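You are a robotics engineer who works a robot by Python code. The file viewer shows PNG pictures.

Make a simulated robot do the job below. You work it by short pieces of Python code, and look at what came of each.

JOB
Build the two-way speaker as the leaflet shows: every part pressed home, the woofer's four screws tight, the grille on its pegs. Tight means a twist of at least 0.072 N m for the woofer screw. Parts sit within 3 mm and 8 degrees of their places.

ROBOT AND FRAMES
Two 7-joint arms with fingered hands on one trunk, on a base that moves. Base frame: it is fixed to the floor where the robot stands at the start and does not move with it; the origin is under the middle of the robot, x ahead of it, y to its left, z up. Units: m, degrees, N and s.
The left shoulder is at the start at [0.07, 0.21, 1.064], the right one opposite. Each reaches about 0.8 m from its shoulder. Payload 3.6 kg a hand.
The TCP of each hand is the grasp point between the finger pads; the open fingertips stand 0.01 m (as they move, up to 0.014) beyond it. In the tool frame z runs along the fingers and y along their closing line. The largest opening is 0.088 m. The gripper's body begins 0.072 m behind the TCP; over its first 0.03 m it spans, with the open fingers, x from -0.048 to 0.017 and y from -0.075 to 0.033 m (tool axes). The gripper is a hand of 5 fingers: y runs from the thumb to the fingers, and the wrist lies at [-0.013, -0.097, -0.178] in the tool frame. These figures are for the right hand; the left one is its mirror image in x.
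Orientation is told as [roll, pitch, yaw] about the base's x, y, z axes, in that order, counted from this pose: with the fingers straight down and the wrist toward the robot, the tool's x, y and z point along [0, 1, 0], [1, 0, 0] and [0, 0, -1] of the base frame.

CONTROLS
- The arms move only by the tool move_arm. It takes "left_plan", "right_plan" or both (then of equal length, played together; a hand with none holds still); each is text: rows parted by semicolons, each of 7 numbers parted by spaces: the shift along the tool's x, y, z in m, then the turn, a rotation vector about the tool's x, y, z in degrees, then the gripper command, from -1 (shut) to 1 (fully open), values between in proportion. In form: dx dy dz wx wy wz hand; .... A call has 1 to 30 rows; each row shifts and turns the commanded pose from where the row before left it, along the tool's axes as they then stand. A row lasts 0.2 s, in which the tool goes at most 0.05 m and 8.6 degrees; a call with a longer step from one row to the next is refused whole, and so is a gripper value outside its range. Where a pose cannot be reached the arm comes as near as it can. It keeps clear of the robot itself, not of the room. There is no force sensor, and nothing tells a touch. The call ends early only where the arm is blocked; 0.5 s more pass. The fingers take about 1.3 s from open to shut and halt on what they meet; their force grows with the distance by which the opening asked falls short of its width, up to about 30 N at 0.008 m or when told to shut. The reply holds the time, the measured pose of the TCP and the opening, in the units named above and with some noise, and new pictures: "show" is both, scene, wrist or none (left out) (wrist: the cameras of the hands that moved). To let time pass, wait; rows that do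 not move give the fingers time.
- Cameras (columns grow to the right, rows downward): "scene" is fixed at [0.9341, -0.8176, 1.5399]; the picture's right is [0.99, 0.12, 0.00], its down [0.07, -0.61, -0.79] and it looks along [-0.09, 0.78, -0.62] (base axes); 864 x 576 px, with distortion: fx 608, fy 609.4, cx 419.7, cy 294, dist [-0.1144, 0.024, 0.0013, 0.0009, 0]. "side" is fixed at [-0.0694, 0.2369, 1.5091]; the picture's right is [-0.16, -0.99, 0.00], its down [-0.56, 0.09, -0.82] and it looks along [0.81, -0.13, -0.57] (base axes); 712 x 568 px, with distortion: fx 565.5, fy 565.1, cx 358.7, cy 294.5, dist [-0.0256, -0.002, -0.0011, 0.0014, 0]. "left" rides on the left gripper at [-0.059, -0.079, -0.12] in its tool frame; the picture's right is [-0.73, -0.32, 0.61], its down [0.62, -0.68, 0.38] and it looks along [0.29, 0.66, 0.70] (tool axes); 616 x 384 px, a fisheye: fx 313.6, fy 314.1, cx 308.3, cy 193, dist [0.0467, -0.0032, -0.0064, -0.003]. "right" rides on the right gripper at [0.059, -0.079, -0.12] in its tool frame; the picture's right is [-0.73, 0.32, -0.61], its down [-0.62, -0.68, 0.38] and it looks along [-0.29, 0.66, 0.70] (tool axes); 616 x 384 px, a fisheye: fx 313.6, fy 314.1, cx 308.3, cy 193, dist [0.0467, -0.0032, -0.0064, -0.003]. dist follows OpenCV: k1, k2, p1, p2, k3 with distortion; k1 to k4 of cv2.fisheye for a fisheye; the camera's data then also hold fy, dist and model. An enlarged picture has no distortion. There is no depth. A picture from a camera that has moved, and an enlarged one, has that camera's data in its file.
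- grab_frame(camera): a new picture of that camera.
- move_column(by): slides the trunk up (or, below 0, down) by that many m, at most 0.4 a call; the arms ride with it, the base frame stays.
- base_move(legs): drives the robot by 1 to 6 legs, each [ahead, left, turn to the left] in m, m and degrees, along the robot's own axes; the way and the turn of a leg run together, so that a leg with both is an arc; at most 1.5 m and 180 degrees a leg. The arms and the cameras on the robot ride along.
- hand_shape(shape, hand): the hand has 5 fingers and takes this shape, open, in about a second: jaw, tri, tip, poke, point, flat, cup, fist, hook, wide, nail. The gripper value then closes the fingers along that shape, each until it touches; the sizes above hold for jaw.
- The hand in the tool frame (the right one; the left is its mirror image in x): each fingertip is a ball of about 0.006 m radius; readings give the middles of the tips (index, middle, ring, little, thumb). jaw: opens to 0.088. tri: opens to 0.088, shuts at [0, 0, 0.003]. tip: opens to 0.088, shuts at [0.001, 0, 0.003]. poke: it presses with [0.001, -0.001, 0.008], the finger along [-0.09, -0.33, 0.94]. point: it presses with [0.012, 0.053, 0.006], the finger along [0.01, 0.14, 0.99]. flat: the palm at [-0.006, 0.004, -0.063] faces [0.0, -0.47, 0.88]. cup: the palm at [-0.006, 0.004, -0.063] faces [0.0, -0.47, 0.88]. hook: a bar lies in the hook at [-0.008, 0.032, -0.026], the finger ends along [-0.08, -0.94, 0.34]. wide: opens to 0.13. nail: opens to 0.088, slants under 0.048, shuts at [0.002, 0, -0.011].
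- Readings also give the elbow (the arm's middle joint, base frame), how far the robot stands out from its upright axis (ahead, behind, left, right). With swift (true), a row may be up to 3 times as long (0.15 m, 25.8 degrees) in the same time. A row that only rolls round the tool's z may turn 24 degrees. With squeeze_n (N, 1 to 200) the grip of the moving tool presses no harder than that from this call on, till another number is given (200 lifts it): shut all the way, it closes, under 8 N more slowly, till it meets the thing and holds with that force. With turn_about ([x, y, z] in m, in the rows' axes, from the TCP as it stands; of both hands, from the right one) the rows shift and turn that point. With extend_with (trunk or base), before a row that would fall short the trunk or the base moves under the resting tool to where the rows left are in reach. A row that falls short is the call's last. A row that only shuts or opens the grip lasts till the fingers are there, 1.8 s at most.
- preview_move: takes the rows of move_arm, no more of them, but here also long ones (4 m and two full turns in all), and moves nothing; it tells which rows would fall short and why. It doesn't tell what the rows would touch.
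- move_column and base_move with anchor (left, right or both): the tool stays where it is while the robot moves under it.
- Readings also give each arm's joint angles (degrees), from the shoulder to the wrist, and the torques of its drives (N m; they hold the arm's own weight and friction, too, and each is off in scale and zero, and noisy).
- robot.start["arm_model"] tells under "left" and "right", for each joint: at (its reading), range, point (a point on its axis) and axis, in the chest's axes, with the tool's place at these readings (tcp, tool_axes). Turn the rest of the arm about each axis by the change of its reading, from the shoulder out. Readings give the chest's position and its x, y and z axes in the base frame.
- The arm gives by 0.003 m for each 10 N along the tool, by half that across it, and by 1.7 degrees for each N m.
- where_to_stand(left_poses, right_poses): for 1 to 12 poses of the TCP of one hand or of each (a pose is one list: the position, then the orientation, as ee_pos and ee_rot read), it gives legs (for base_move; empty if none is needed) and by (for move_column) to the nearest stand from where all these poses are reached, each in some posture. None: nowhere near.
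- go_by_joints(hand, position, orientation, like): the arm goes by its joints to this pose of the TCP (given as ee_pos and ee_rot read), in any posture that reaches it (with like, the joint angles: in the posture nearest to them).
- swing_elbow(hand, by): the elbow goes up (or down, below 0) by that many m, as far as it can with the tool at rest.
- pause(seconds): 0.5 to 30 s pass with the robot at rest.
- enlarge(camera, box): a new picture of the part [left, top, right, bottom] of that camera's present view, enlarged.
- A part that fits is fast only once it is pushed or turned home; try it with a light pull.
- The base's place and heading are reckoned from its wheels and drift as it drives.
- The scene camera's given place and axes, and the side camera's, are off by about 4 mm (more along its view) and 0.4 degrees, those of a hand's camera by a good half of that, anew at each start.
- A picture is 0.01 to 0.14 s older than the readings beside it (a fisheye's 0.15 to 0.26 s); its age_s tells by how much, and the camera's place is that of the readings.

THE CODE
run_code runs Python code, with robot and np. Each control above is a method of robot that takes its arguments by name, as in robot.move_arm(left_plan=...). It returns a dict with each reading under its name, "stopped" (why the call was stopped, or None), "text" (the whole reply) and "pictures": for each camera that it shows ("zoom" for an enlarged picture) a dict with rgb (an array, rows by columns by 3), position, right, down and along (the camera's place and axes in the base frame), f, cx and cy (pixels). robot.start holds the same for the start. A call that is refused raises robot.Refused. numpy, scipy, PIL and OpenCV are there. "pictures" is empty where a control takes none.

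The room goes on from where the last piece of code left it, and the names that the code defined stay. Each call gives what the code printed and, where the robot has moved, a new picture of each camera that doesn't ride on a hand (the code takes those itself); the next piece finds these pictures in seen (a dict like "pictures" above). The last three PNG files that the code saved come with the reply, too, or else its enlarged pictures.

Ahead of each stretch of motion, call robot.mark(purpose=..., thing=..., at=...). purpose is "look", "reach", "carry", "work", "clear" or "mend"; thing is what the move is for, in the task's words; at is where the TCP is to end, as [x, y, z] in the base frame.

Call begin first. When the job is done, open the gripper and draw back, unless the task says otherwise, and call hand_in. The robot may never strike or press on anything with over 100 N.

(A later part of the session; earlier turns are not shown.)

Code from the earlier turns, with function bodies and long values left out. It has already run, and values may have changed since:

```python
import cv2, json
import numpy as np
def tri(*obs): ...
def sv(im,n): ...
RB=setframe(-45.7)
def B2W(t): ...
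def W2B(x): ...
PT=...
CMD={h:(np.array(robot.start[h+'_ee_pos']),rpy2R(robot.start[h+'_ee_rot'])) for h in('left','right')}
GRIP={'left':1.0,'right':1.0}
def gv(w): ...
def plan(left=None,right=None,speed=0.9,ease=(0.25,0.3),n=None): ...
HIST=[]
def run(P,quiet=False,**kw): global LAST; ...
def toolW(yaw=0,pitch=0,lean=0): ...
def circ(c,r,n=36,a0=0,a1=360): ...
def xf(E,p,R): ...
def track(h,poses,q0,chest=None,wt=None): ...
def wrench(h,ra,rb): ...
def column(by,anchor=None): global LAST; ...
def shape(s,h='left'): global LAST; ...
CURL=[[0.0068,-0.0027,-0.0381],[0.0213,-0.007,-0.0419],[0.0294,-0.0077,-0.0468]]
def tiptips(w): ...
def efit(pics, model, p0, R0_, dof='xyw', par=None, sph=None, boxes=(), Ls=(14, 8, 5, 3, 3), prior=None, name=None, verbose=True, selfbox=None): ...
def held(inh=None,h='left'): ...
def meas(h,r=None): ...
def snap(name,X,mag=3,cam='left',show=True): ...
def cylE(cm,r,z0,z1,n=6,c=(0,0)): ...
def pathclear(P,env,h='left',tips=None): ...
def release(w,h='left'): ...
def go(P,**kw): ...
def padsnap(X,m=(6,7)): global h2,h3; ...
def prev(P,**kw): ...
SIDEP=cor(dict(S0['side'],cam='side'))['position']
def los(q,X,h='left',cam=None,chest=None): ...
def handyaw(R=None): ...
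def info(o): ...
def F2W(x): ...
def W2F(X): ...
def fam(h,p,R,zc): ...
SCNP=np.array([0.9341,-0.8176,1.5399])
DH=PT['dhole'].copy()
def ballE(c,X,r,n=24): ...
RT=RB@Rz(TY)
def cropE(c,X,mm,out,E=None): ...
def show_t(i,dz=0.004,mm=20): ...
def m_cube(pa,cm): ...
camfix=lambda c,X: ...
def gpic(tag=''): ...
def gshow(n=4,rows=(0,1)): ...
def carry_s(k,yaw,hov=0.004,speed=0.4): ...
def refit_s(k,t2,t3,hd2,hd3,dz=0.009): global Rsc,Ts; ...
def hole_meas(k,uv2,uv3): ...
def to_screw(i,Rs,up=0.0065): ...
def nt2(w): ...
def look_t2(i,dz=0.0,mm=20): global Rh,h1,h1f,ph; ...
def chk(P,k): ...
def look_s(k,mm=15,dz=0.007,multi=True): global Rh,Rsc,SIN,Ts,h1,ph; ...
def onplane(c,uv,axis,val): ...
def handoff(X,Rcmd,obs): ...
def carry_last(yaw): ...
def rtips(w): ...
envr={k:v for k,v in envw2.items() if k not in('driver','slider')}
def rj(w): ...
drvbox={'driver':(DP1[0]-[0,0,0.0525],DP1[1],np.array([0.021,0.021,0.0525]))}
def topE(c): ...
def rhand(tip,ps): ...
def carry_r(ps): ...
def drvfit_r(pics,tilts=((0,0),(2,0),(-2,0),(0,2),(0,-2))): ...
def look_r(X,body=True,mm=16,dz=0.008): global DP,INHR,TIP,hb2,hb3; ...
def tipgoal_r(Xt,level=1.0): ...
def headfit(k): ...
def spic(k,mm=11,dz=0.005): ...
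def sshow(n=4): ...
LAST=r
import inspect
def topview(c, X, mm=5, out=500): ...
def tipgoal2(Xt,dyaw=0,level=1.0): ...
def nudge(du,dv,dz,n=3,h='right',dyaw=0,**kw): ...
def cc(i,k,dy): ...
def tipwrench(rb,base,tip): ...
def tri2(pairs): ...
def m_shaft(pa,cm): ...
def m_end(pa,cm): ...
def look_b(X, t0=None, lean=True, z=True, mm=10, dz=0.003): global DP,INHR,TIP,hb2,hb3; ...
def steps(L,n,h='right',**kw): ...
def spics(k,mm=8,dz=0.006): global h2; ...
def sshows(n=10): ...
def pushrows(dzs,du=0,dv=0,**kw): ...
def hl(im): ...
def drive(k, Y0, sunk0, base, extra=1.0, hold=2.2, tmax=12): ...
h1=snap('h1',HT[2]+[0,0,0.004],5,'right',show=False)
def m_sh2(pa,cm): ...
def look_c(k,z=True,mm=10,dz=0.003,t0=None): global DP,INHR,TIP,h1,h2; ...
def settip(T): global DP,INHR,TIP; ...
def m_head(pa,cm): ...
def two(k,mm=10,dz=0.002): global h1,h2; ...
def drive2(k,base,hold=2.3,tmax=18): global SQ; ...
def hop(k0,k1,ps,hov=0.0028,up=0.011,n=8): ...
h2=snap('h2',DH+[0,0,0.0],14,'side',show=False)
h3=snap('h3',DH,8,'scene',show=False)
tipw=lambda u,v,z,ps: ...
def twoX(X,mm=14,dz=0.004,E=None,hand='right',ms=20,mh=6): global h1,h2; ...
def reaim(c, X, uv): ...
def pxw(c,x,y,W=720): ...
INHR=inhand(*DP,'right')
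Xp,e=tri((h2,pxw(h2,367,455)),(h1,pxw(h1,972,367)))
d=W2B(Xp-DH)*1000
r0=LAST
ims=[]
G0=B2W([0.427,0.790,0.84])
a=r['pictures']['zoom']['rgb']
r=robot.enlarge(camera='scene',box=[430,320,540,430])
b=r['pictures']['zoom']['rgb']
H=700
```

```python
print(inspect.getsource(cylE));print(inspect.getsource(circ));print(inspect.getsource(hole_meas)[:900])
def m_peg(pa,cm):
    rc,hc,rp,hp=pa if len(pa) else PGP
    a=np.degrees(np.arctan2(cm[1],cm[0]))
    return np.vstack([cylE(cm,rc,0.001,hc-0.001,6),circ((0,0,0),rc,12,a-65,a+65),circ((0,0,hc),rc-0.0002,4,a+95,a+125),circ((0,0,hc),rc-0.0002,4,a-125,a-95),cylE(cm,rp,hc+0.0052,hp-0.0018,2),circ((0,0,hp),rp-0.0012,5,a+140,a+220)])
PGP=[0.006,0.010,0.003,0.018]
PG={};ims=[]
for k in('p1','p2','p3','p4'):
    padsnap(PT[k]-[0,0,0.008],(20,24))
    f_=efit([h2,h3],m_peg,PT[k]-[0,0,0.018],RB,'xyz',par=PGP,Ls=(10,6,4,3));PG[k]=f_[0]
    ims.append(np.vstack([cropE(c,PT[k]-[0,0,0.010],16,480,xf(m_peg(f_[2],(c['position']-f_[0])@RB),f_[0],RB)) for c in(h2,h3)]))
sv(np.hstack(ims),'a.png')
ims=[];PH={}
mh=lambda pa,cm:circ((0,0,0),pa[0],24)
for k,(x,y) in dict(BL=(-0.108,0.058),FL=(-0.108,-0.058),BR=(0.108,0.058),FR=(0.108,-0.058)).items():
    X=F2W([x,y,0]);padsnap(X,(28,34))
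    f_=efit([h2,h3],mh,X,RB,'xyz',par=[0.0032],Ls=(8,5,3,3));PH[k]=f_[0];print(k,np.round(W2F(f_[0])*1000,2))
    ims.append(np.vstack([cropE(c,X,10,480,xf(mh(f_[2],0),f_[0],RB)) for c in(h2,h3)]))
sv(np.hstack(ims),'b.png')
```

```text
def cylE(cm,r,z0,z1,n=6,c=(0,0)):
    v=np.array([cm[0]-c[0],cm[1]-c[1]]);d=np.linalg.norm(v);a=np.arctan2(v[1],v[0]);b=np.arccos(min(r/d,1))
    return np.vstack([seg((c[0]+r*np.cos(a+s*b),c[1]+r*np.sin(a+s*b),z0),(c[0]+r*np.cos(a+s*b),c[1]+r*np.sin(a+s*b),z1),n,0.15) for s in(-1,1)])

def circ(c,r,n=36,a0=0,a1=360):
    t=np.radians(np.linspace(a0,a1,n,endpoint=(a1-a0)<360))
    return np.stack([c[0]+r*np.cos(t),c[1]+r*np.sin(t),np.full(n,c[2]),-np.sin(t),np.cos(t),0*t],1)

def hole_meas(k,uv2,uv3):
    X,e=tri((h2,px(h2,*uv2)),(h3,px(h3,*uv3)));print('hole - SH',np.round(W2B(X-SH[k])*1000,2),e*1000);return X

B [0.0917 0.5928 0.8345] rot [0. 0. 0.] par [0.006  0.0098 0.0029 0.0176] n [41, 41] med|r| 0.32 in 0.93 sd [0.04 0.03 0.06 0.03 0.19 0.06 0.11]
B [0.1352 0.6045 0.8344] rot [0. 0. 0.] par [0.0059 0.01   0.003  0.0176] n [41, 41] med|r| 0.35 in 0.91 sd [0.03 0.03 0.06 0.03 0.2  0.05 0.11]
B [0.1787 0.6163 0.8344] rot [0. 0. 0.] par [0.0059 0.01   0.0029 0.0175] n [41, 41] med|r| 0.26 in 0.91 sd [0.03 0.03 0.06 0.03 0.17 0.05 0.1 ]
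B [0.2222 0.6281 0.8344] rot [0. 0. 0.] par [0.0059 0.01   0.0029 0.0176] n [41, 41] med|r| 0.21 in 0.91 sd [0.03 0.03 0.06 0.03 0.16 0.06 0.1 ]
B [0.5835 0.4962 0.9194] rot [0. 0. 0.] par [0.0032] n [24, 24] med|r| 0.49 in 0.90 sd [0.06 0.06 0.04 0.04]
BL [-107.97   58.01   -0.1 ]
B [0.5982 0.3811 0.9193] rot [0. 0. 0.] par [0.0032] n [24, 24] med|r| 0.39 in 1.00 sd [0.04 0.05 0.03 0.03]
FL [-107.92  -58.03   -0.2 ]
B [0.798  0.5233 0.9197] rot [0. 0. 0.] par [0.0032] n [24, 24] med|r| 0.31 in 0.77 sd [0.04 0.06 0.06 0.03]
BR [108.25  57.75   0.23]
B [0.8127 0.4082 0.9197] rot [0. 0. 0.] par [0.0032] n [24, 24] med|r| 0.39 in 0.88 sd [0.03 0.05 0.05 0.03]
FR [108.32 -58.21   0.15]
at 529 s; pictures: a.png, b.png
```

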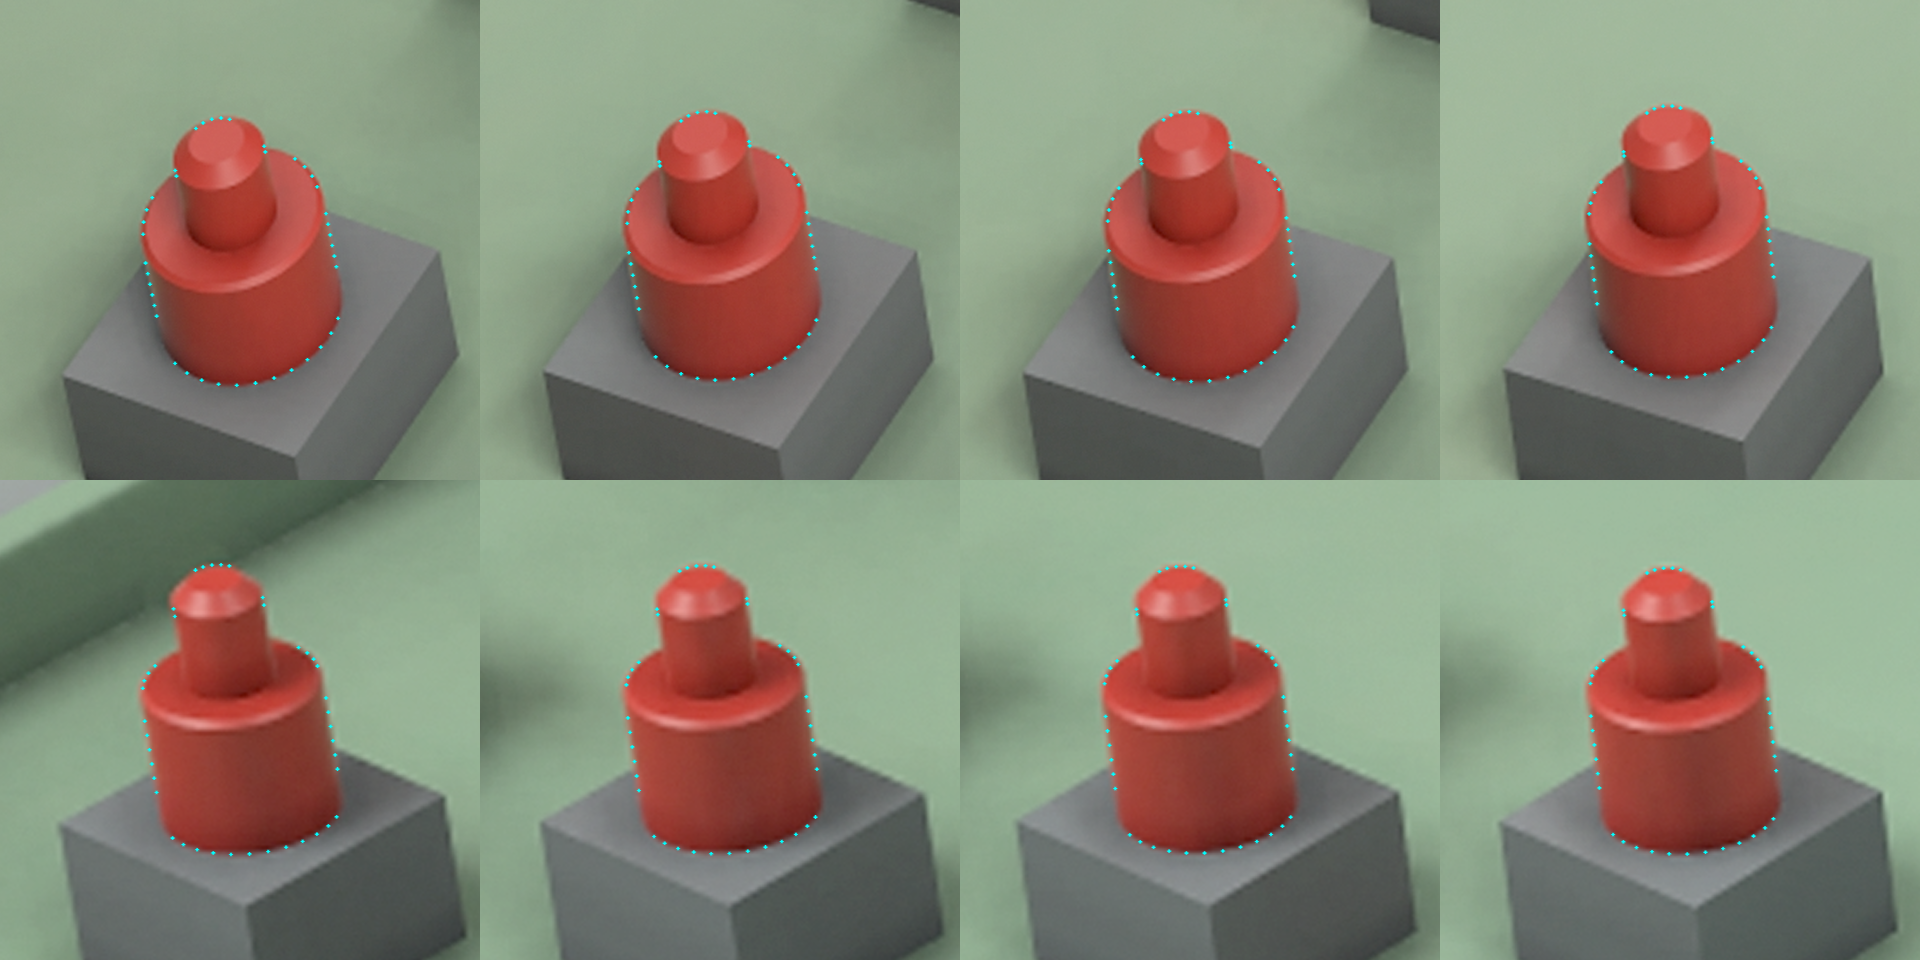

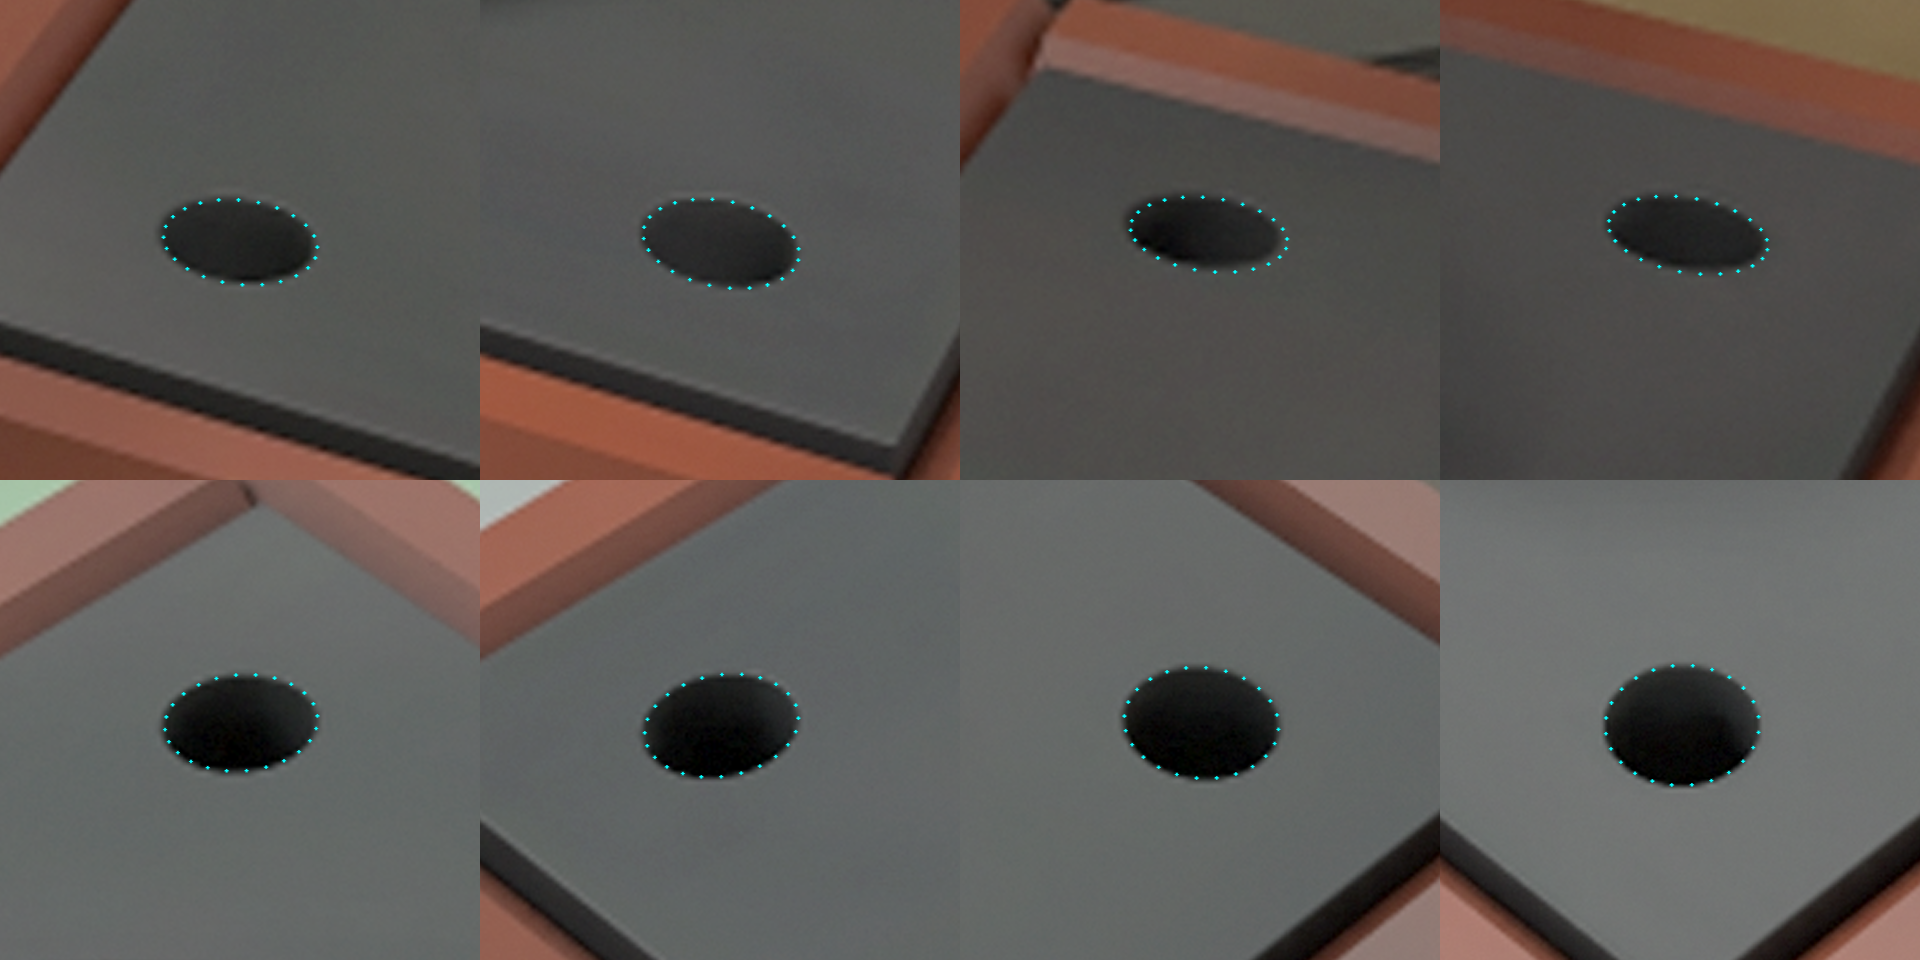

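```python
print(LAST['left_joint angles'],LAST['left_shape'],LAST['left_width'],W2B(CMD['left'][0]),handyaw(CMD['left'][1]))
```

```text
[59.0, 88.6, -112.5, 87.2, 8.9, -12.6, 100.3] nail 0.0437 [0.29 0.62 0.95] -0.00023736880682179162
at 529 s; pictures: none, as the robot has not moved
```

```python
c0=np.array(LAST['chest position'])
def best(h,p,R,zc,X=None,lowq5=True):
    res=fam(h,p,R,zc)
    if not res: return None
    res.sort(key=lambda x:-x[0]);m,q,el=res[0];ch=np.array([c0[0],c0[1],zc])
    return int(m),np.round(q).astype(int).tolist(),np.round(el,2).tolist(),(los(q,X,h,SIDEP,ch),los(q,X,h,SCNP,ch)) if X is not None else None
for zc in(1.32,1.35):
    print('chest',zc)
    for k in('p1','p4'):
        for yw in(20,45,70): print(k,yw,best('left',PG[k]+[0,0,0.010],toolW(yw),zc,PG[k]))
    for k in PH:
        for yw in(0,-30,-60): print(k,yw,best('left',PH[k]+[0,0,0.012],toolW(yw),zc,PH[k]))
```

```text
chest 1.32
p1 20 (41, [-21, 62, 5, 44, 97, -22, -18], [0.25, 0.29, 1.18], (11, 55))
p1 45 (51, [-13, 76, -34, 53, 52, -18, 78], [0.25, 0.33, 1.22], (26, 44))
p1 70 (50, [32, 77, -91, 52, 59, -31, 107], [0.26, 0.37, 1.24], (40, 37))
p4 20 (65, [22, 82, -78, 73, 17, -16, 107], [0.25, 0.36, 1.26], (23, 51))
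p4 45 (46, [41, 80, -96, 75, 31, -35, 116], [0.26, 0.37, 1.26], (37, 40))
p4 70 (31, [55, 74, -108, 71, 47, -49, 126], [0.28, 0.4, 1.25], (50, 32))
BL 0 (5, [85, 60, -138, 134, 11, -75, 126], [0.35, 0.46, 1.28], (43, 51))
BL -30 (12, [-24, 28, 2, 132, 21, -68, 11], [0.35, 0.19, 1.06], (32, 63))
BL -60 (18, [-18, 65, -15, 125, 49, -42, 2], [0.26, 0.3, 1.18], (-27, 70))
FL 0 None
FL -30 None
FL -60 (2, [-42, 49, -5, 142, 29, -50, 3], [0.26, 0.2, 1.15], (10, 69))
BR 0 (8, [95, 10, -138, 106, 46, -68, 141], [0.6, 0.5, 1.33], (52, 36))
BR -30 (19, [82, 30, -122, 111, 26, -62, 103], [0.5, 0.51, 1.26], (41, 51))
BR -60 (35, [74, 40, -110, 108, 32, -41, 61], [0.45, 0.5, 1.24], (39, 62))
FR 0 (4, [96, -7, -139, 115, -127, 77, -19], [0.68, 0.47, 1.33], (54, 34))
FR -30 (7, [93, 6, -139, 122, 28, -72, 136], [0.62, 0.5, 1.31], (42, 49))
FR -60 (21, [75, 31, -120, 123, 16, -58, 85], [0.49, 0.5, 1.24], (38, 59))
chest 1.35
p1 20 (27, [-7, 57, 1, 30, 103, -24, -35], [0.28, 0.32, 1.18], (11, 55))
p1 45 (41, [-10, 65, -22, 43, 53, -20, 59], [0.26, 0.32, 1.21], (26, 44))
p1 70 (40, [0, 64, -29, 42, 42, -38, 88], [0.28, 0.34, 1.2], (40, 37))
p4 20 (63, [7, 75, -58, 66, 21, -15, 96], [0.26, 0.35, 1.25], (23, 51))
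p4 45 (48, [36, 75, -92, 68, 29, -32, 118], [0.27, 0.38, 1.26], (37, 40))
p4 70 (35, [52, 69, -110, 64, 49, -45, 128], [0.3, 0.41, 1.26], (50, 32))
BL 0 (11, [-21, -7, 9, 129, -11, -70, 12], [0.51, 0.12, 1.06], (43, 51))
BL -30 (17, [-25, 25, 2, 127, 19, -63, 8], [0.36, 0.18, 1.09], (32, 63))
BL -60 (23, [72, 76, -123, 120, 15, -21, 55], [0.28, 0.41, 1.3], (31, 70))
FL 0 (4, [-46, -13, -3, 139, -22, -58, 18], [0.5, 0.0, 1.12], (46, 51))
FL -30 (4, [-45, 6, 1, 140, 7, -58, -3], [0.41, 0.04, 1.11], (33, 63))
FL -60 (7, [-40, 46, -8, 137, 28, -47, -1], [0.27, 0.19, 1.17], (21, 69))
BR 0 (8, [85, 14, -132, 102, 40, -73, 136], [0.58, 0.51, 1.31], (52, 36))
BR -30 (20, [77, 29, -121, 106, 22, -60, 104], [0.5, 0.51, 1.27], (41, 51))
BR -60 (40, [64, 40, -103, 104, 29, -41, 55], [0.44, 0.48, 1.23], (39, 62))
FR 0 (3, [93, -10, -144, 111, 51, -74, 163], [0.7, 0.46, 1.34], (54, 34))
FR -30 (10, [-16, -9, -28, 117, -25, -70, 14], [0.55, 0.13, 1.05], (42, 49))
FR -60 (25, [70, 30, -120, 118, 12, -56, 85], [0.49, 0.5, 1.24], (38, 59))
at 529 s; pictures: none, as the robot has not moved
```

```python
for zc in(1.355,):
    for k,ys in(('FL',(-75,-90,-105,-120)),('BL',(-60,-75,-90)),('FR',(-60,-75,-90)),('BR',(-45,-60,-75))):
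        for yw in ys:
            res=fam('left',PH[k]+[0,0,0.012],toolW(yw),zc);res=[r for r in res if r[2][2]>1.2];res.sort(key=lambda x:-x[0])
            if res: m,q,el=res[0];ch=np.array([c0[0],c0[1],zc]);print(k,yw,int(m),np.round(q).astype(int).tolist(),np.round(el,2),los(q,PH[k],'left',SIDEP,ch),los(q,PH[k],'left',SCNP,ch))
            else: print(k,yw,None)
    for k in('p1','p2','p4'):
        for yw in(-10,5,20,35):
            res=fam('left',PG[k]+[0,0,0.010],toolW(yw),zc);res=[r for r in res if r[1][0]>25];res.sort(key=lambda x:-x[0])
            if res: m,q,el=res[0];ch=np.array([c0[0],c0[1],zc]);print(k,yw,int(m),np.round(q).astype(int).tolist(),np.round(el,2),los(q,PG[k],'left',SIDEP,ch),los(q,PG[k],'left',SCNP,ch))
            else: print(k,yw,None)
```

```text
FL -75 11 [-32, 61, -17, 133, 39, -39, -8] [0.25 0.26 1.21] -35 71
FL -90 14 [69, 75, -128, 130, 25, -17, 20] [0.28 0.4  1.3 ] 37 72
FL -105 None
FL -120 21 [66, 72, -118, 123, -89, 28, 117] [0.29 0.42 1.29] 51 71
BL -60 24 [64, 76, -115, 120, 17, -21, 52] [0.28 0.4  1.3 ] 31 70
BL -75 28 [65, 76, -114, 115, 58, -15, 1] [0.28 0.4  1.3 ] 35 72
BL -90 33 [12, 71, -48, 111, -93, 37, 132] [0.27 0.36 1.24] 15 73
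FR -60 25 [69, 30, -120, 117, 12, -55, 84] [0.49 0.5  1.24] 38 59
FR -75 28 [66, 34, -114, 116, 19, -44, 62] [0.47 0.49 1.24] 40 62
FR -90 31 [69, 35, -114, 112, 32, -33, 39] [0.47 0.49 1.25] 45 64
BR -45 31 [72, 35, -115, 105, 20, -49, 85] [0.47 0.5  1.26] 39 57
BR -60 40 [63, 40, -103, 103, 29, -40, 55] [0.44 0.48 1.24] 39 62
BR -75 44 [61, 41, -98, 99, 47, -33, 24] [0.44 0.48 1.23] 42 65
p1 -10 None
p1 5 None
p1 20 23 [28, 66, -117, 26, -122, -22, -88] [0.29 0.37 1.22] 11 55
p1 35 35 [29, 35, 107, 38, -11, -41, -50] [0.37 0.39 1.15] 20 48
p2 -10 None
p2 5 32 [26, 69, -103, 34, 46, 24, 79] [0.28 0.37 1.23] 7 60
p2 20 43 [28, 73, -100, 46, -108, -9, -118] [0.27 0.37 1.25] 15 54
p2 35 43 [28, 75, -95, 52, 14, -8, 129] [0.27 0.37 1.26] 24 47
p4 -10 48 [28, 73, -91, 50, 32, 17, 71] [0.27 0.37 1.25] 10 63
p4 5 56 [28, 75, -89, 59, 94, 5, 21] [0.27 0.37 1.26] 15 57
p4 20 50 [29, 76, -89, 64, 5, -13, 121] [0.27 0.37 1.26] 23 51
p4 35 55 [27, 75, -83, 67, 23, -25, 114] [0.27 0.37 1.26] 32 44
at 529 s; pictures: none, as the robot has not moved
```

```python
pc,Rc=CMD['right'];print(handyaw(Rc),np.round(W2B(pc),3))
qR=LAST['right_joint angles'];ch=np.array([c0[0],c0[1],1.355])
for (u,v,z,yw,pt) in((1.03,0.33,1.10,75,20),(1.05,0.30,1.10,60,25),(1.02,0.34,1.11,60,25),(0.98,0.33,1.10,80,25),(1.08,0.33,1.12,70,25)):
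    w=[(pc+[0,0,0.058],Rc),(pc+RB@[0,-0.015,0.08],Rc),(B2W([u,v,z]),toolW(yw,pt))]
    P=plan(right=w);o=track('right',[(a,b) for a,b,_ in P['right']],qR)
    print((u,v,z,yw,pt),info(o),np.round(W2B(o[-1][1]),2),[los(o[-1][0],PH[k],'right',SCNP,ch) for k in PH],[los(o[-1][0],PH[k],'right',SIDEP,ch) for k in('FR',)])
print(np.round(W2B(toolW(0,20)[:,2]),2),np.round(W2B(toolW(0,0,20)[:,2]),2))
print(CURL)
```

```text
78.83202014980259 [1.017 0.433 1.002]
(1.03, 0.33, 1.1, 75, 20) n6 [46, 71, -66, 105, 132, -62, -89] err0.2 q6[-71,-62] dq10 q4max105 [1.2  0.02 1.31] [125, 97, 78, 85] [337]
(1.05, 0.3, 1.1, 60, 25) n8 [38, 84, -67, 110, 148, -48, -99] err0.2 q6[-70,-48] dq11 q4max111 [ 1.2  -0.03  1.35] [143, 116, 105, 94] [365]
(1.02, 0.34, 1.11, 60, 25) n8 [41, 77, -65, 112, 139, -45, -87] err0.2 q6[-70,-45] dq10 q4max112 [ 1.2  -0.01  1.33] [134, 107, 70, 72] [336]
(0.98, 0.33, 1.1, 80, 25) n7 [45, 67, -66, 108, 133, -61, -90] err0.2 q6[-71,-61] dq10 q4max108 [1.19 0.04 1.3 ] [122, 94, 47, 54] [300]
(1.08, 0.33, 1.12, 70, 25) n8 [46, 74, -64, 97, 143, -67, -96] err0.2 q6[-71,-67] dq9 q4max100 [1.2  0.01 1.32] [128, 102, 116, 113] [391]
[ 0.    0.34 -0.94] [-0.34  0.   -0.94]
[[0.0068, -0.0027, -0.0381], [0.0213, -0.007, -0.0419], [0.0294, -0.0077, -0.0468]]
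at 529 s; pictures: none, as the robot has not moved
```

```python
EL=np.array([W2B(np.array(r['right_elbow'])) for r in HIST if 'right_elbow' in r]);print(np.unique(np.round(EL,2),axis=0)[-25:])
PGP=[0.006,0.010,0.003,0.0176]
def pegenv(taken=(),placed=()):
    e={k:v for k,v in envr.items() if k not in('pegs','scr0','scr2','scr3')}
    for k in PG:
        e['hold'+k]=(PG[k]-[0,0,0.0055],RT,np.array([0.009,0.009,0.0055]))
        if k not in taken: e[k]=(PG[k]+[0,0,0.009],RT,np.array([0.006,0.006,0.009]))
    for k in placed: e['peg'+k]=(PH[k]+[0,0,0.009],RB,np.array([0.006,0.006,0.009]))
    return e
print(envr['pegs'],envr['block'])
```

```text
[[ 1.04  0.32  1.4 ]
 [ 1.16  0.16  1.26]
 [ 1.17  0.15  1.28]
 [ 1.17  0.15  1.29]
 [ 1.17  0.18  1.32]
 [ 1.18  0.14  1.29]
 [ 1.18  0.18  1.36]
 [ 1.19  0.03  1.06]
 [ 1.19  0.03  1.21]
 [ 1.19  0.03  1.23]
 [ 1.19  0.03  1.24]
 [ 1.19  0.03  1.27]
 [ 1.19  0.03  1.28]
 [ 1.19  0.04  1.06]
 [ 1.19  0.04  1.21]
 [ 1.19  0.04  1.26]
 [ 1.19  0.04  1.27]
 [ 1.19  0.04  1.28]
 [ 1.2  -0.02  1.1 ]
 [ 1.2  -0.02  1.11]
 [ 1.2  -0.02  1.34]
 [ 1.2  -0.02  1.35]
 [ 1.2  -0.02  1.42]
 [ 1.2  -0.01  1.24]
 [ 1.2  -0.01  1.42]]
(array([0.5466, 0.314 , 0.8375]), array([[ 0.8621,  0.5068,  0.    ],
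       [-0.5068,  0.8621,  0.    ],
       [ 0.    ,  0.    ,  1.    ]]), array([0.076 , 0.009 , 0.0145])) (array([ 1.0509, -0.4555,  0.855 ]), array([[ 0.6984,  0.7157,  0.    ],
       [-0.7157,  0.6984,  0.    ],
       [ 0.    ,  0.    ,  1.    ]]), array([0.1  , 0.04 , 0.036]))
at 529 s; pictures: none, as the robot has not moved
```

```python
OFFL=RB@np.array([0.0,0.003,-0.0025])
def pegtcp(k,yw,up=0.0):
    R=toolW(yw);return PG[k]+[0,0,0.0103+up]-R@np.array([0.0004,0,0])-OFFL,R
pc,Rc=CMD['right']
robot.mark(purpose='clear',thing='driver',at=[float(x) for x in B2W([1.02,0.34,1.11])])
run({'right':release(0.060,'right')})
twoX(DH,110,0.1,ms=4,mh=1.5)
```

```text
right B [1.0178 0.4334 1.0036] err mm [0.7 0.8 1.4] rot err [0.03 0.07 0.1 ] w 0.0614 q [56.4, 43.4, -76.3, 80.5, 105.9, -66.8, -76.7] elbow [1.16 0.16 1.26]
t 530.8 chest z 1.3894 stopped None
at 531 s; pictures: scene, side, fit.png
```

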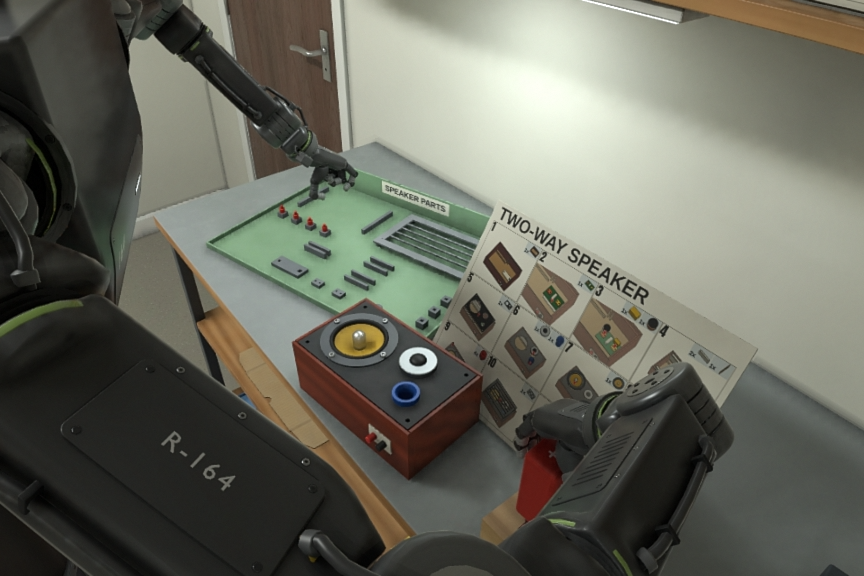

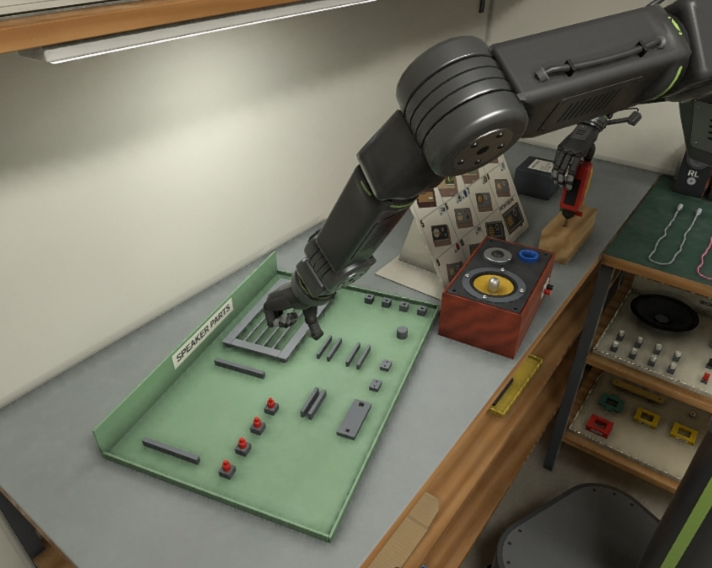

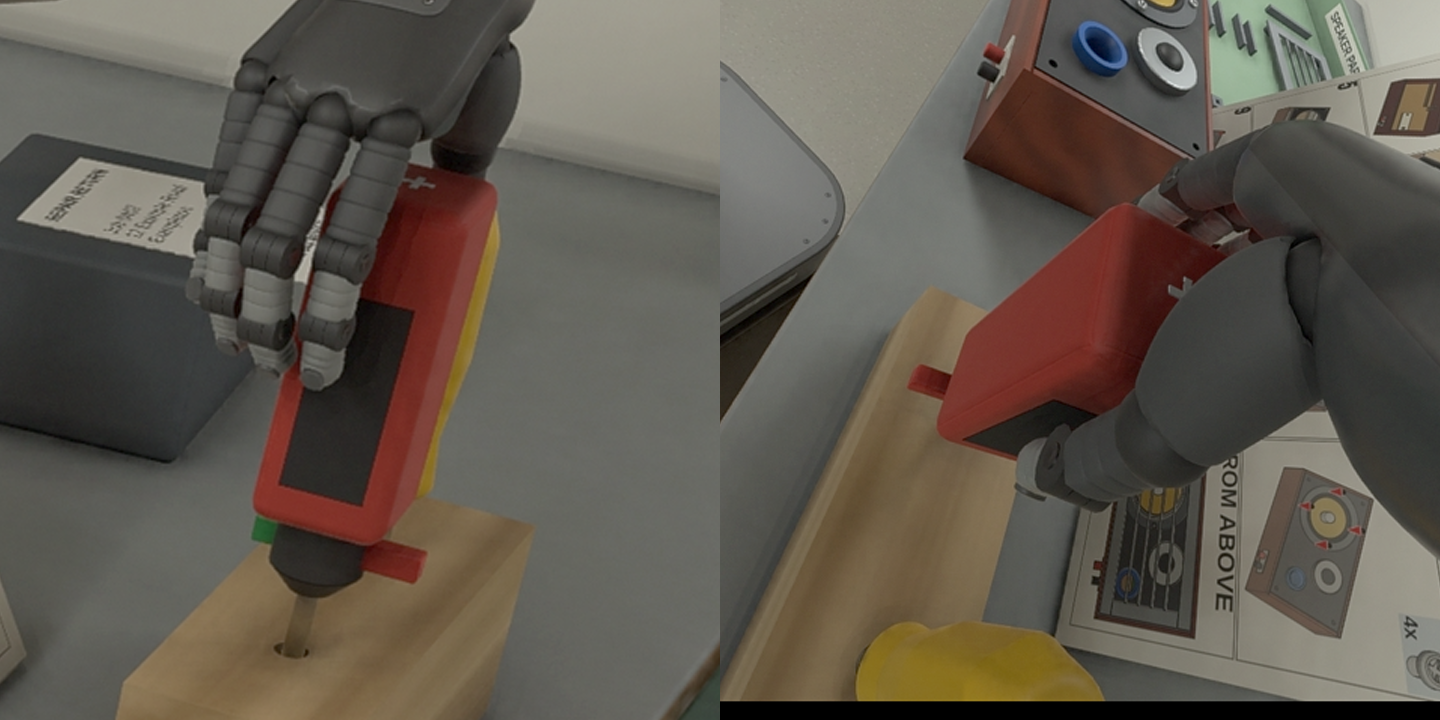

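```python
shape('tip','left');GRIP['left']=1.0
pc,Rc=CMD['right']
wr=[(pc+[0,0,0.058],Rc),(pc+RB@[0,-0.015,0.08],Rc),(B2W([1.02,0.34,1.11]),toolW(60,25))]
DZC=1.355-LAST['chest position'][2]
g=pegtcp('p4',40,0.012-DZC)
wl=[(g[0]+RB@[0.012,0,0.025],toolW(32),gv(0.04)),(g[0],g[1],gv(0.026))]
P=plan(left=wl,right=wr,n=9)
o=track('left',[(a,b) for a,b,_ in P['left']],LAST['left_joint angles']);print(info(o))
print(prev(P));print(pathclear(P,pegenv(),'left',tiptips),pathclear(P,{**envr,'drv':drvbox} if not callable(drvbox) else envr,'right'))
for p,R,g_ in P['right']: print(np.round(W2B(p),3),round(g_,2),end=';')
```

```text
tip 0.0835 [[0.0001, 0.0488, 0.0025], [0.0077, -0.0038, -0.0403], [0.0213, -0.0069, -0.0464], [0.0303, -0.0062, -0.0518], [-0.0009, -0.0509, 0.0009]] 531.7
n9 [52, 76, -114, 71, 25, -28, 125] err0.1 q6[-28,-14] dq4 q4max87
every row is in reach
Traceback (most recent call last):
  File "code417", line 9, in <module>
    print(prev(P));print(pathclear(P,pegenv(),'left',tiptips),pathclear(P,{**envr,'drv':drvbox} if not callable(drvbox) else envr,'right'))
                                                              ~~~~~~~~~^^^^^^^^^^^^^^^^^^^^^^^^^^^^^^^^^^^^^^^^^^^^^^^^^^^^^^^^^^^^^^^^^^^
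  File "code91", line 15, in pathclear
    pp=p0+(p-p0)*t;RR=R0_@rv(Rot.from_matrix(R0_.T@R).as_rotvec()*t,False);c=clear(M,pp,RR,env,1)[0]
                                                                             ~~~~~^^^^^^^^^^^^^^^
  File "code31", line 38, in clear
    for n,b in env.items(): out.append((round(float((sdbox(X,b)-v[:,3]).min()*1000),1),k,n))
                                                     ~~~~~^^^^^
  File "code31", line 33, in sdbox
    c,R,hs=b;q=np.abs((X-c)@R)-hs;return np.linalg.norm(np.maximum(q,0),axis=1)+np.minimum(q.max(1),0)
    ^^^^^^
ValueError: not enough values to unpack (expected 3, got 1)
at 532 s; pictures: scene, side
```

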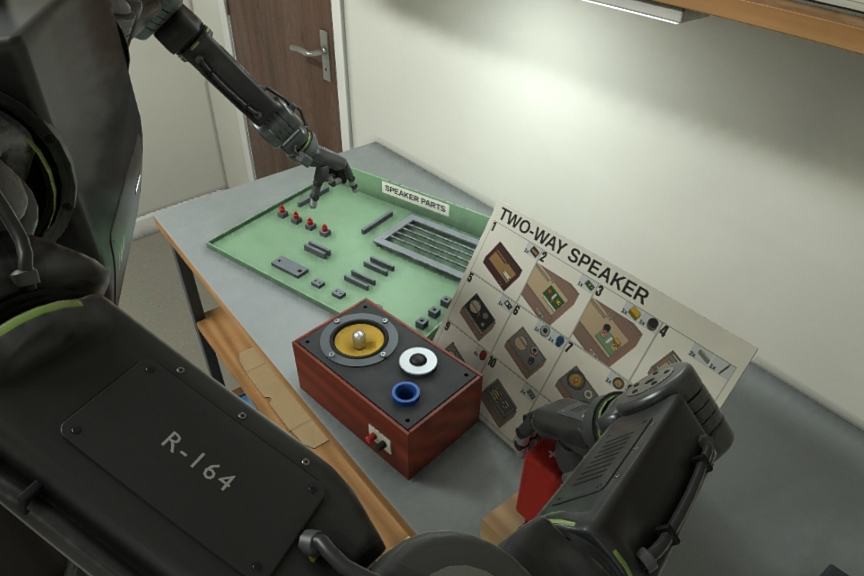

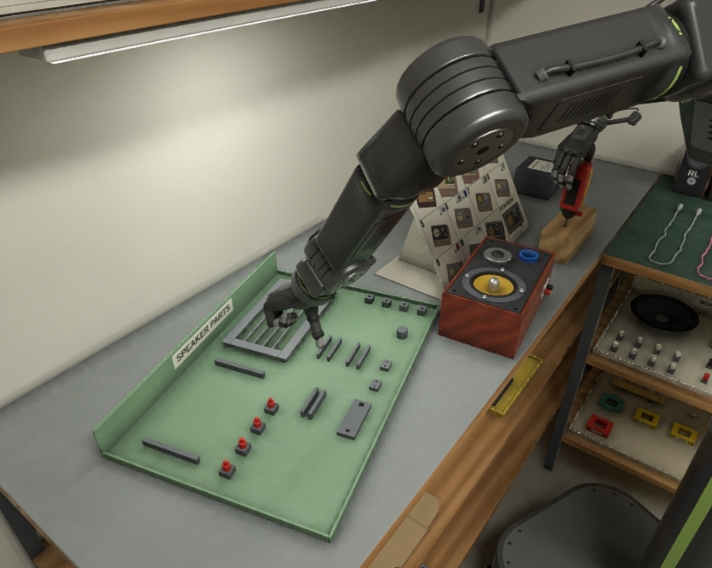

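```python
print(pathclear(P,pegenv(),'left',tiptips),pathclear(P,{'drv':drvbox[0],'yellow':envr['yellow']},'right'),len(drvbox),W2B(drvbox[0][0]),drvbox[0][2])
for p,R,g_ in P['right']: print(np.round(W2B(p),3),round(g_,2),end=';')
print()
for p,R,g_ in P['left']: print(np.round(W2B(p),3),round(g_,2),end=';')
```

```text
Traceback (most recent call last):
  File "code418", line 1, in <module>
    print(pathclear(P,pegenv(),'left',tiptips),pathclear(P,{'drv':drvbox[0],'yellow':envr['yellow']},'right'),len(drvbox),W2B(drvbox[0][0]),drvbox[0][2])
                                                                  ~~~~~~^^^
KeyError: 0
at 532 s; pictures: none, as the robot has not moved
```

```python
print({k:(W2B(v[0]),v[2]) for k,v in drvbox.items()})
print(pathclear(P,pegenv(),'left',tiptips),pathclear(P,{**drvbox,'yellow':envr['yellow']},'right'))
for p,R,g_ in P['right']: print(np.round(W2B(p),3),round(g_,2),end=';')
print()
for p,R,g_ in P['left']: print(np.round(W2B(p),3),round(g_,2),end=';')
```

```text
{'driver': (array([1.021 , 0.4374, 0.9938]), array([0.021 , 0.021 , 0.0525]))}
((33.2, 'index', 'p4'), 8) ((1.6, 'little', 'driver'), 0)
[1.017 0.433 1.016] 0.36;[1.017 0.433 1.049] 0.36;[1.017 0.417 1.083] 0.36;[1.018 0.385 1.099] 0.36;[1.018 0.368 1.105] 0.36;[1.019 0.356 1.108] 0.36;[1.019 0.347 1.11 ] 0.36;[1.02  0.342 1.11 ] 0.36;[1.02 0.34 1.11] 0.36;
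[0.286 0.621 0.95 ] 0.94;[0.277 0.622 0.948] 0.77;[0.268 0.623 0.945] 0.58;[0.258 0.624 0.939] 0.4;[0.249 0.625 0.932] 0.21;[0.24  0.625 0.924] 0.02;[0.231 0.625 0.914] -0.18;[0.225 0.625 0.899] -0.35;[0.222 0.625 0.894] -0.41;
at 532 s; pictures: none, as the robot has not moved
```

```python
robot.mark(purpose='reach',thing='first peg (the right hand draws back from the driver)',at=[float(x) for x in pegtcp('p4',40)[0]+OFFL])
go(P)
column(DZC)
def balls(h='left'):
    p,R=meas(h);T=np.array(LAST[h+'_fingertips']);return p+R@T[4],p+R@T[0]
def pegview(X,mm=26,dz=0.012,hand=True):
    global h1
    padsnap(X+[0,0,dz],(14,18));cs=[h2,h3]
    if hand: h1=snap('h1',X+[0,0,dz],4,'left',show=False);cs.append(h1)
    th,ix=balls();Ef=lambda c:np.vstack([ballE(c,th,0.0065,20)[:,:3],ballE(c,ix,0.006,20)[:,:3],xf(m_peg([],(c['position']-X)@RB),X,RB)[:,:3]])
    sv(np.hstack([cropE(c,X+[0,0,dz],mm,640,Ef(c)) for c in cs]),'fit.png')
pegview(PG['p4'],30,0.014)
print(np.round((np.array(balls())-PG['p4'])@CMD['left'][1]*1000,1))
```

```text
left B [0.2237 0.6275 0.8934] err mm [ 1.3  2.1 -0.2] rot err [0.25 0.19 0.07] w 0.0255 q [50.3, 76.4, -111.4, 71.1, 24.5, -28.5, 124.3] elbow [0.27 0.39 1.32]
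right B [1.0212 0.3413 1.1125] err mm [1.2 1.3 2.5] rot err [ 0.3  -0.05 -0.16] w 0.0612 q [40.3, 76.8, -63.7, 112.1, 138.5, -45.0, -86.4] elbow [ 1.2  -0.01  1.32]
t 534.6 chest z 1.3875 stopped None
left B [0.2219 0.6277 0.8589] err mm [-0.5  2.4 -0.3] rot err [0.23 0.22 0.07] w 0.0255 q [51.5, 76.0, -113.3, 70.8, 24.4, -28.2, 125.2] elbow [0.28 0.38 1.29]
right B [1.0199 0.3411 1.0778] err mm [-0.1  1.1  2.2] rot err [ 0.28 -0.07 -0.12] w 0.0612 q [41.9, 76.8, -65.6, 112.1, 139.0, -44.6, -86.8] elbow [ 1.2  -0.01  1.29]
t 535.9 chest z 1.3559 stopped None
[[  0.5 -18.7 -21. ]
 [ -0.2  19.4 -21.3]]
at 536 s; pictures: scene, side, fit.png
```

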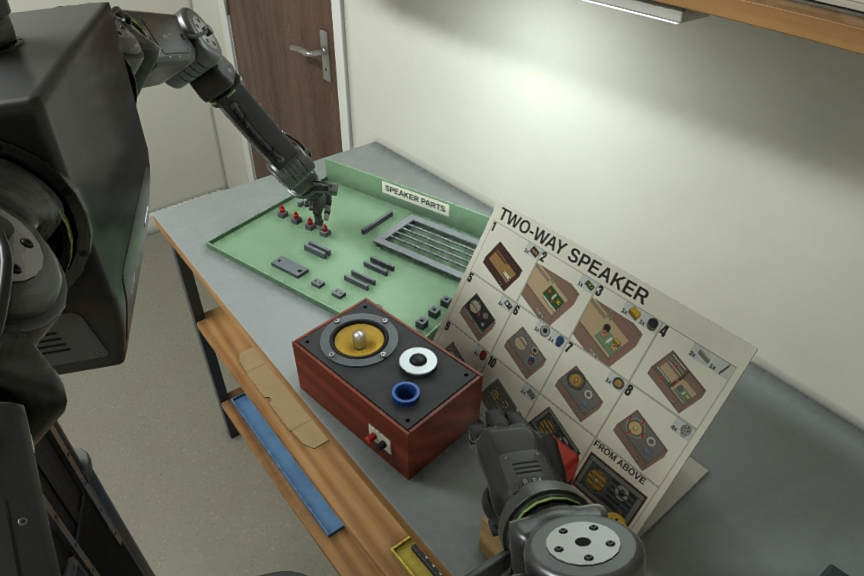

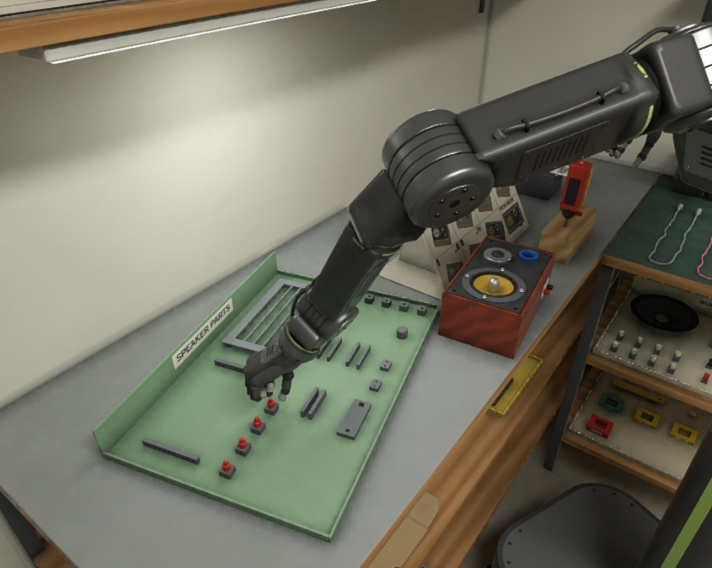

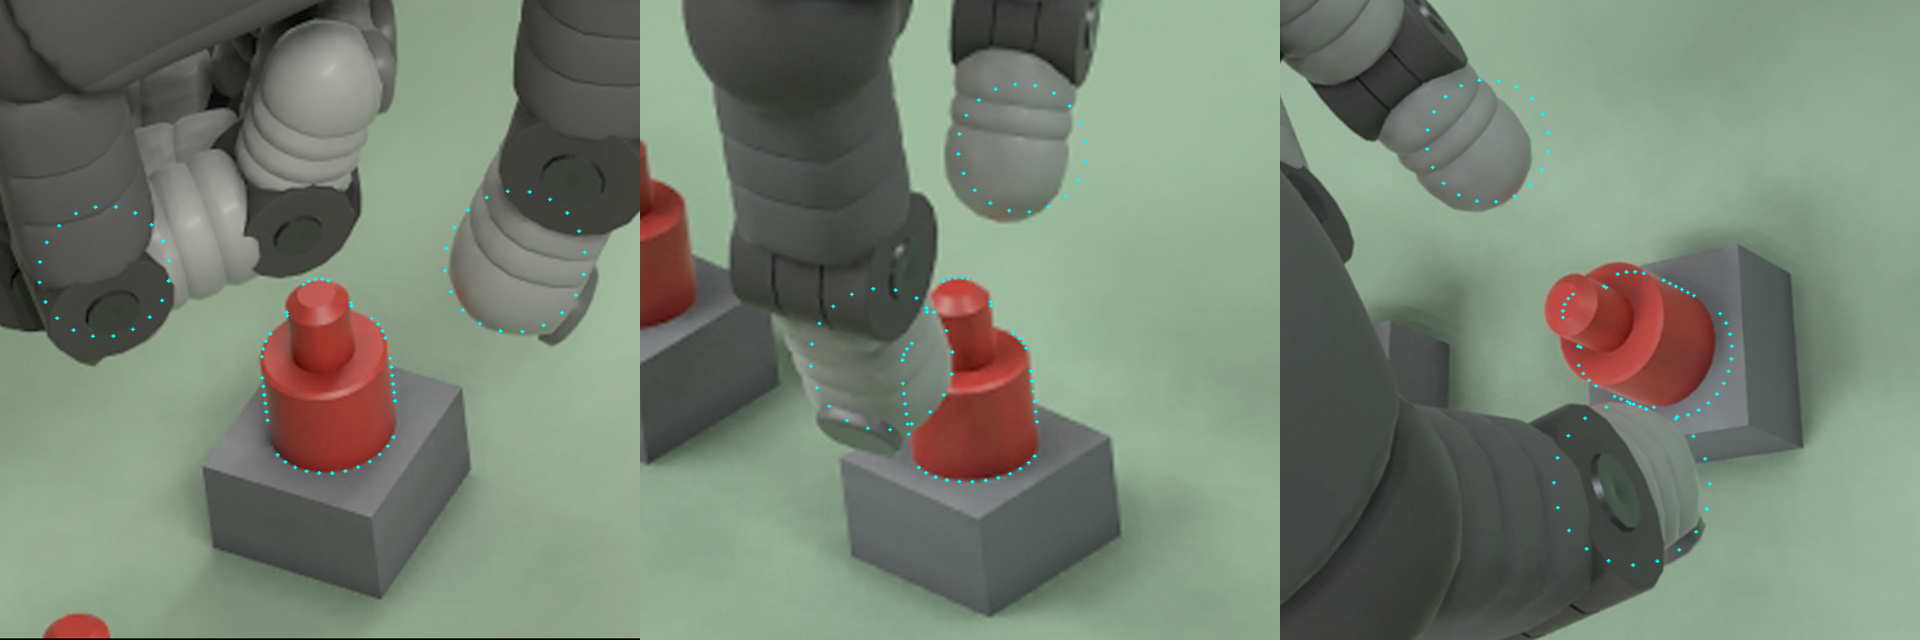

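```python
def tstep(dx,dy,dz,g=None,h='left'):
    pc,Rc=CMD[h];return (pc+Rc@np.array([dx,dy,dz])*0.001,Rc,GRIP[h] if g is None else g)
P=plan(left=[tstep(-0.6,0,13.0)],n=3)
go(P)
def shut(sq,h='left'):
    p,R=CMD[h];return run({h:[(p,R,-1.0)]},squeeze_n=sq)
shut(3)
pegview(PG['p4'],22,0.008)
print(np.round((np.array(balls())-PG['p4'])@CMD['left'][1]*1000,1))
```

```text
left B [0.2238 0.6272 0.8455] err mm [ 0.9  1.5 -0.7] rot err [0.23 0.2  0.14] w 0.0255 q [49.3, 73.7, -112.9, 67.8, 23.2, -27.0, 127.6] elbow [0.28 0.39 1.27]
t 537.0 chest z 1.3559 stopped None
left B [0.2239 0.6272 0.8456] err mm [ 1.   1.5 -0.6] rot err [0.24 0.21 0.13] w 0.005 q [49.3, 73.7, -112.8, 67.8, 23.2, -27.0, 127.6] elbow [0.28 0.39 1.27]
t 538.5 chest z 1.3559 stopped None
[[ -0.7 -13.1  -8.8]
 [ -1.5   8.   -6.7]]
at 538 s; pictures: scene, side, fit.png
```

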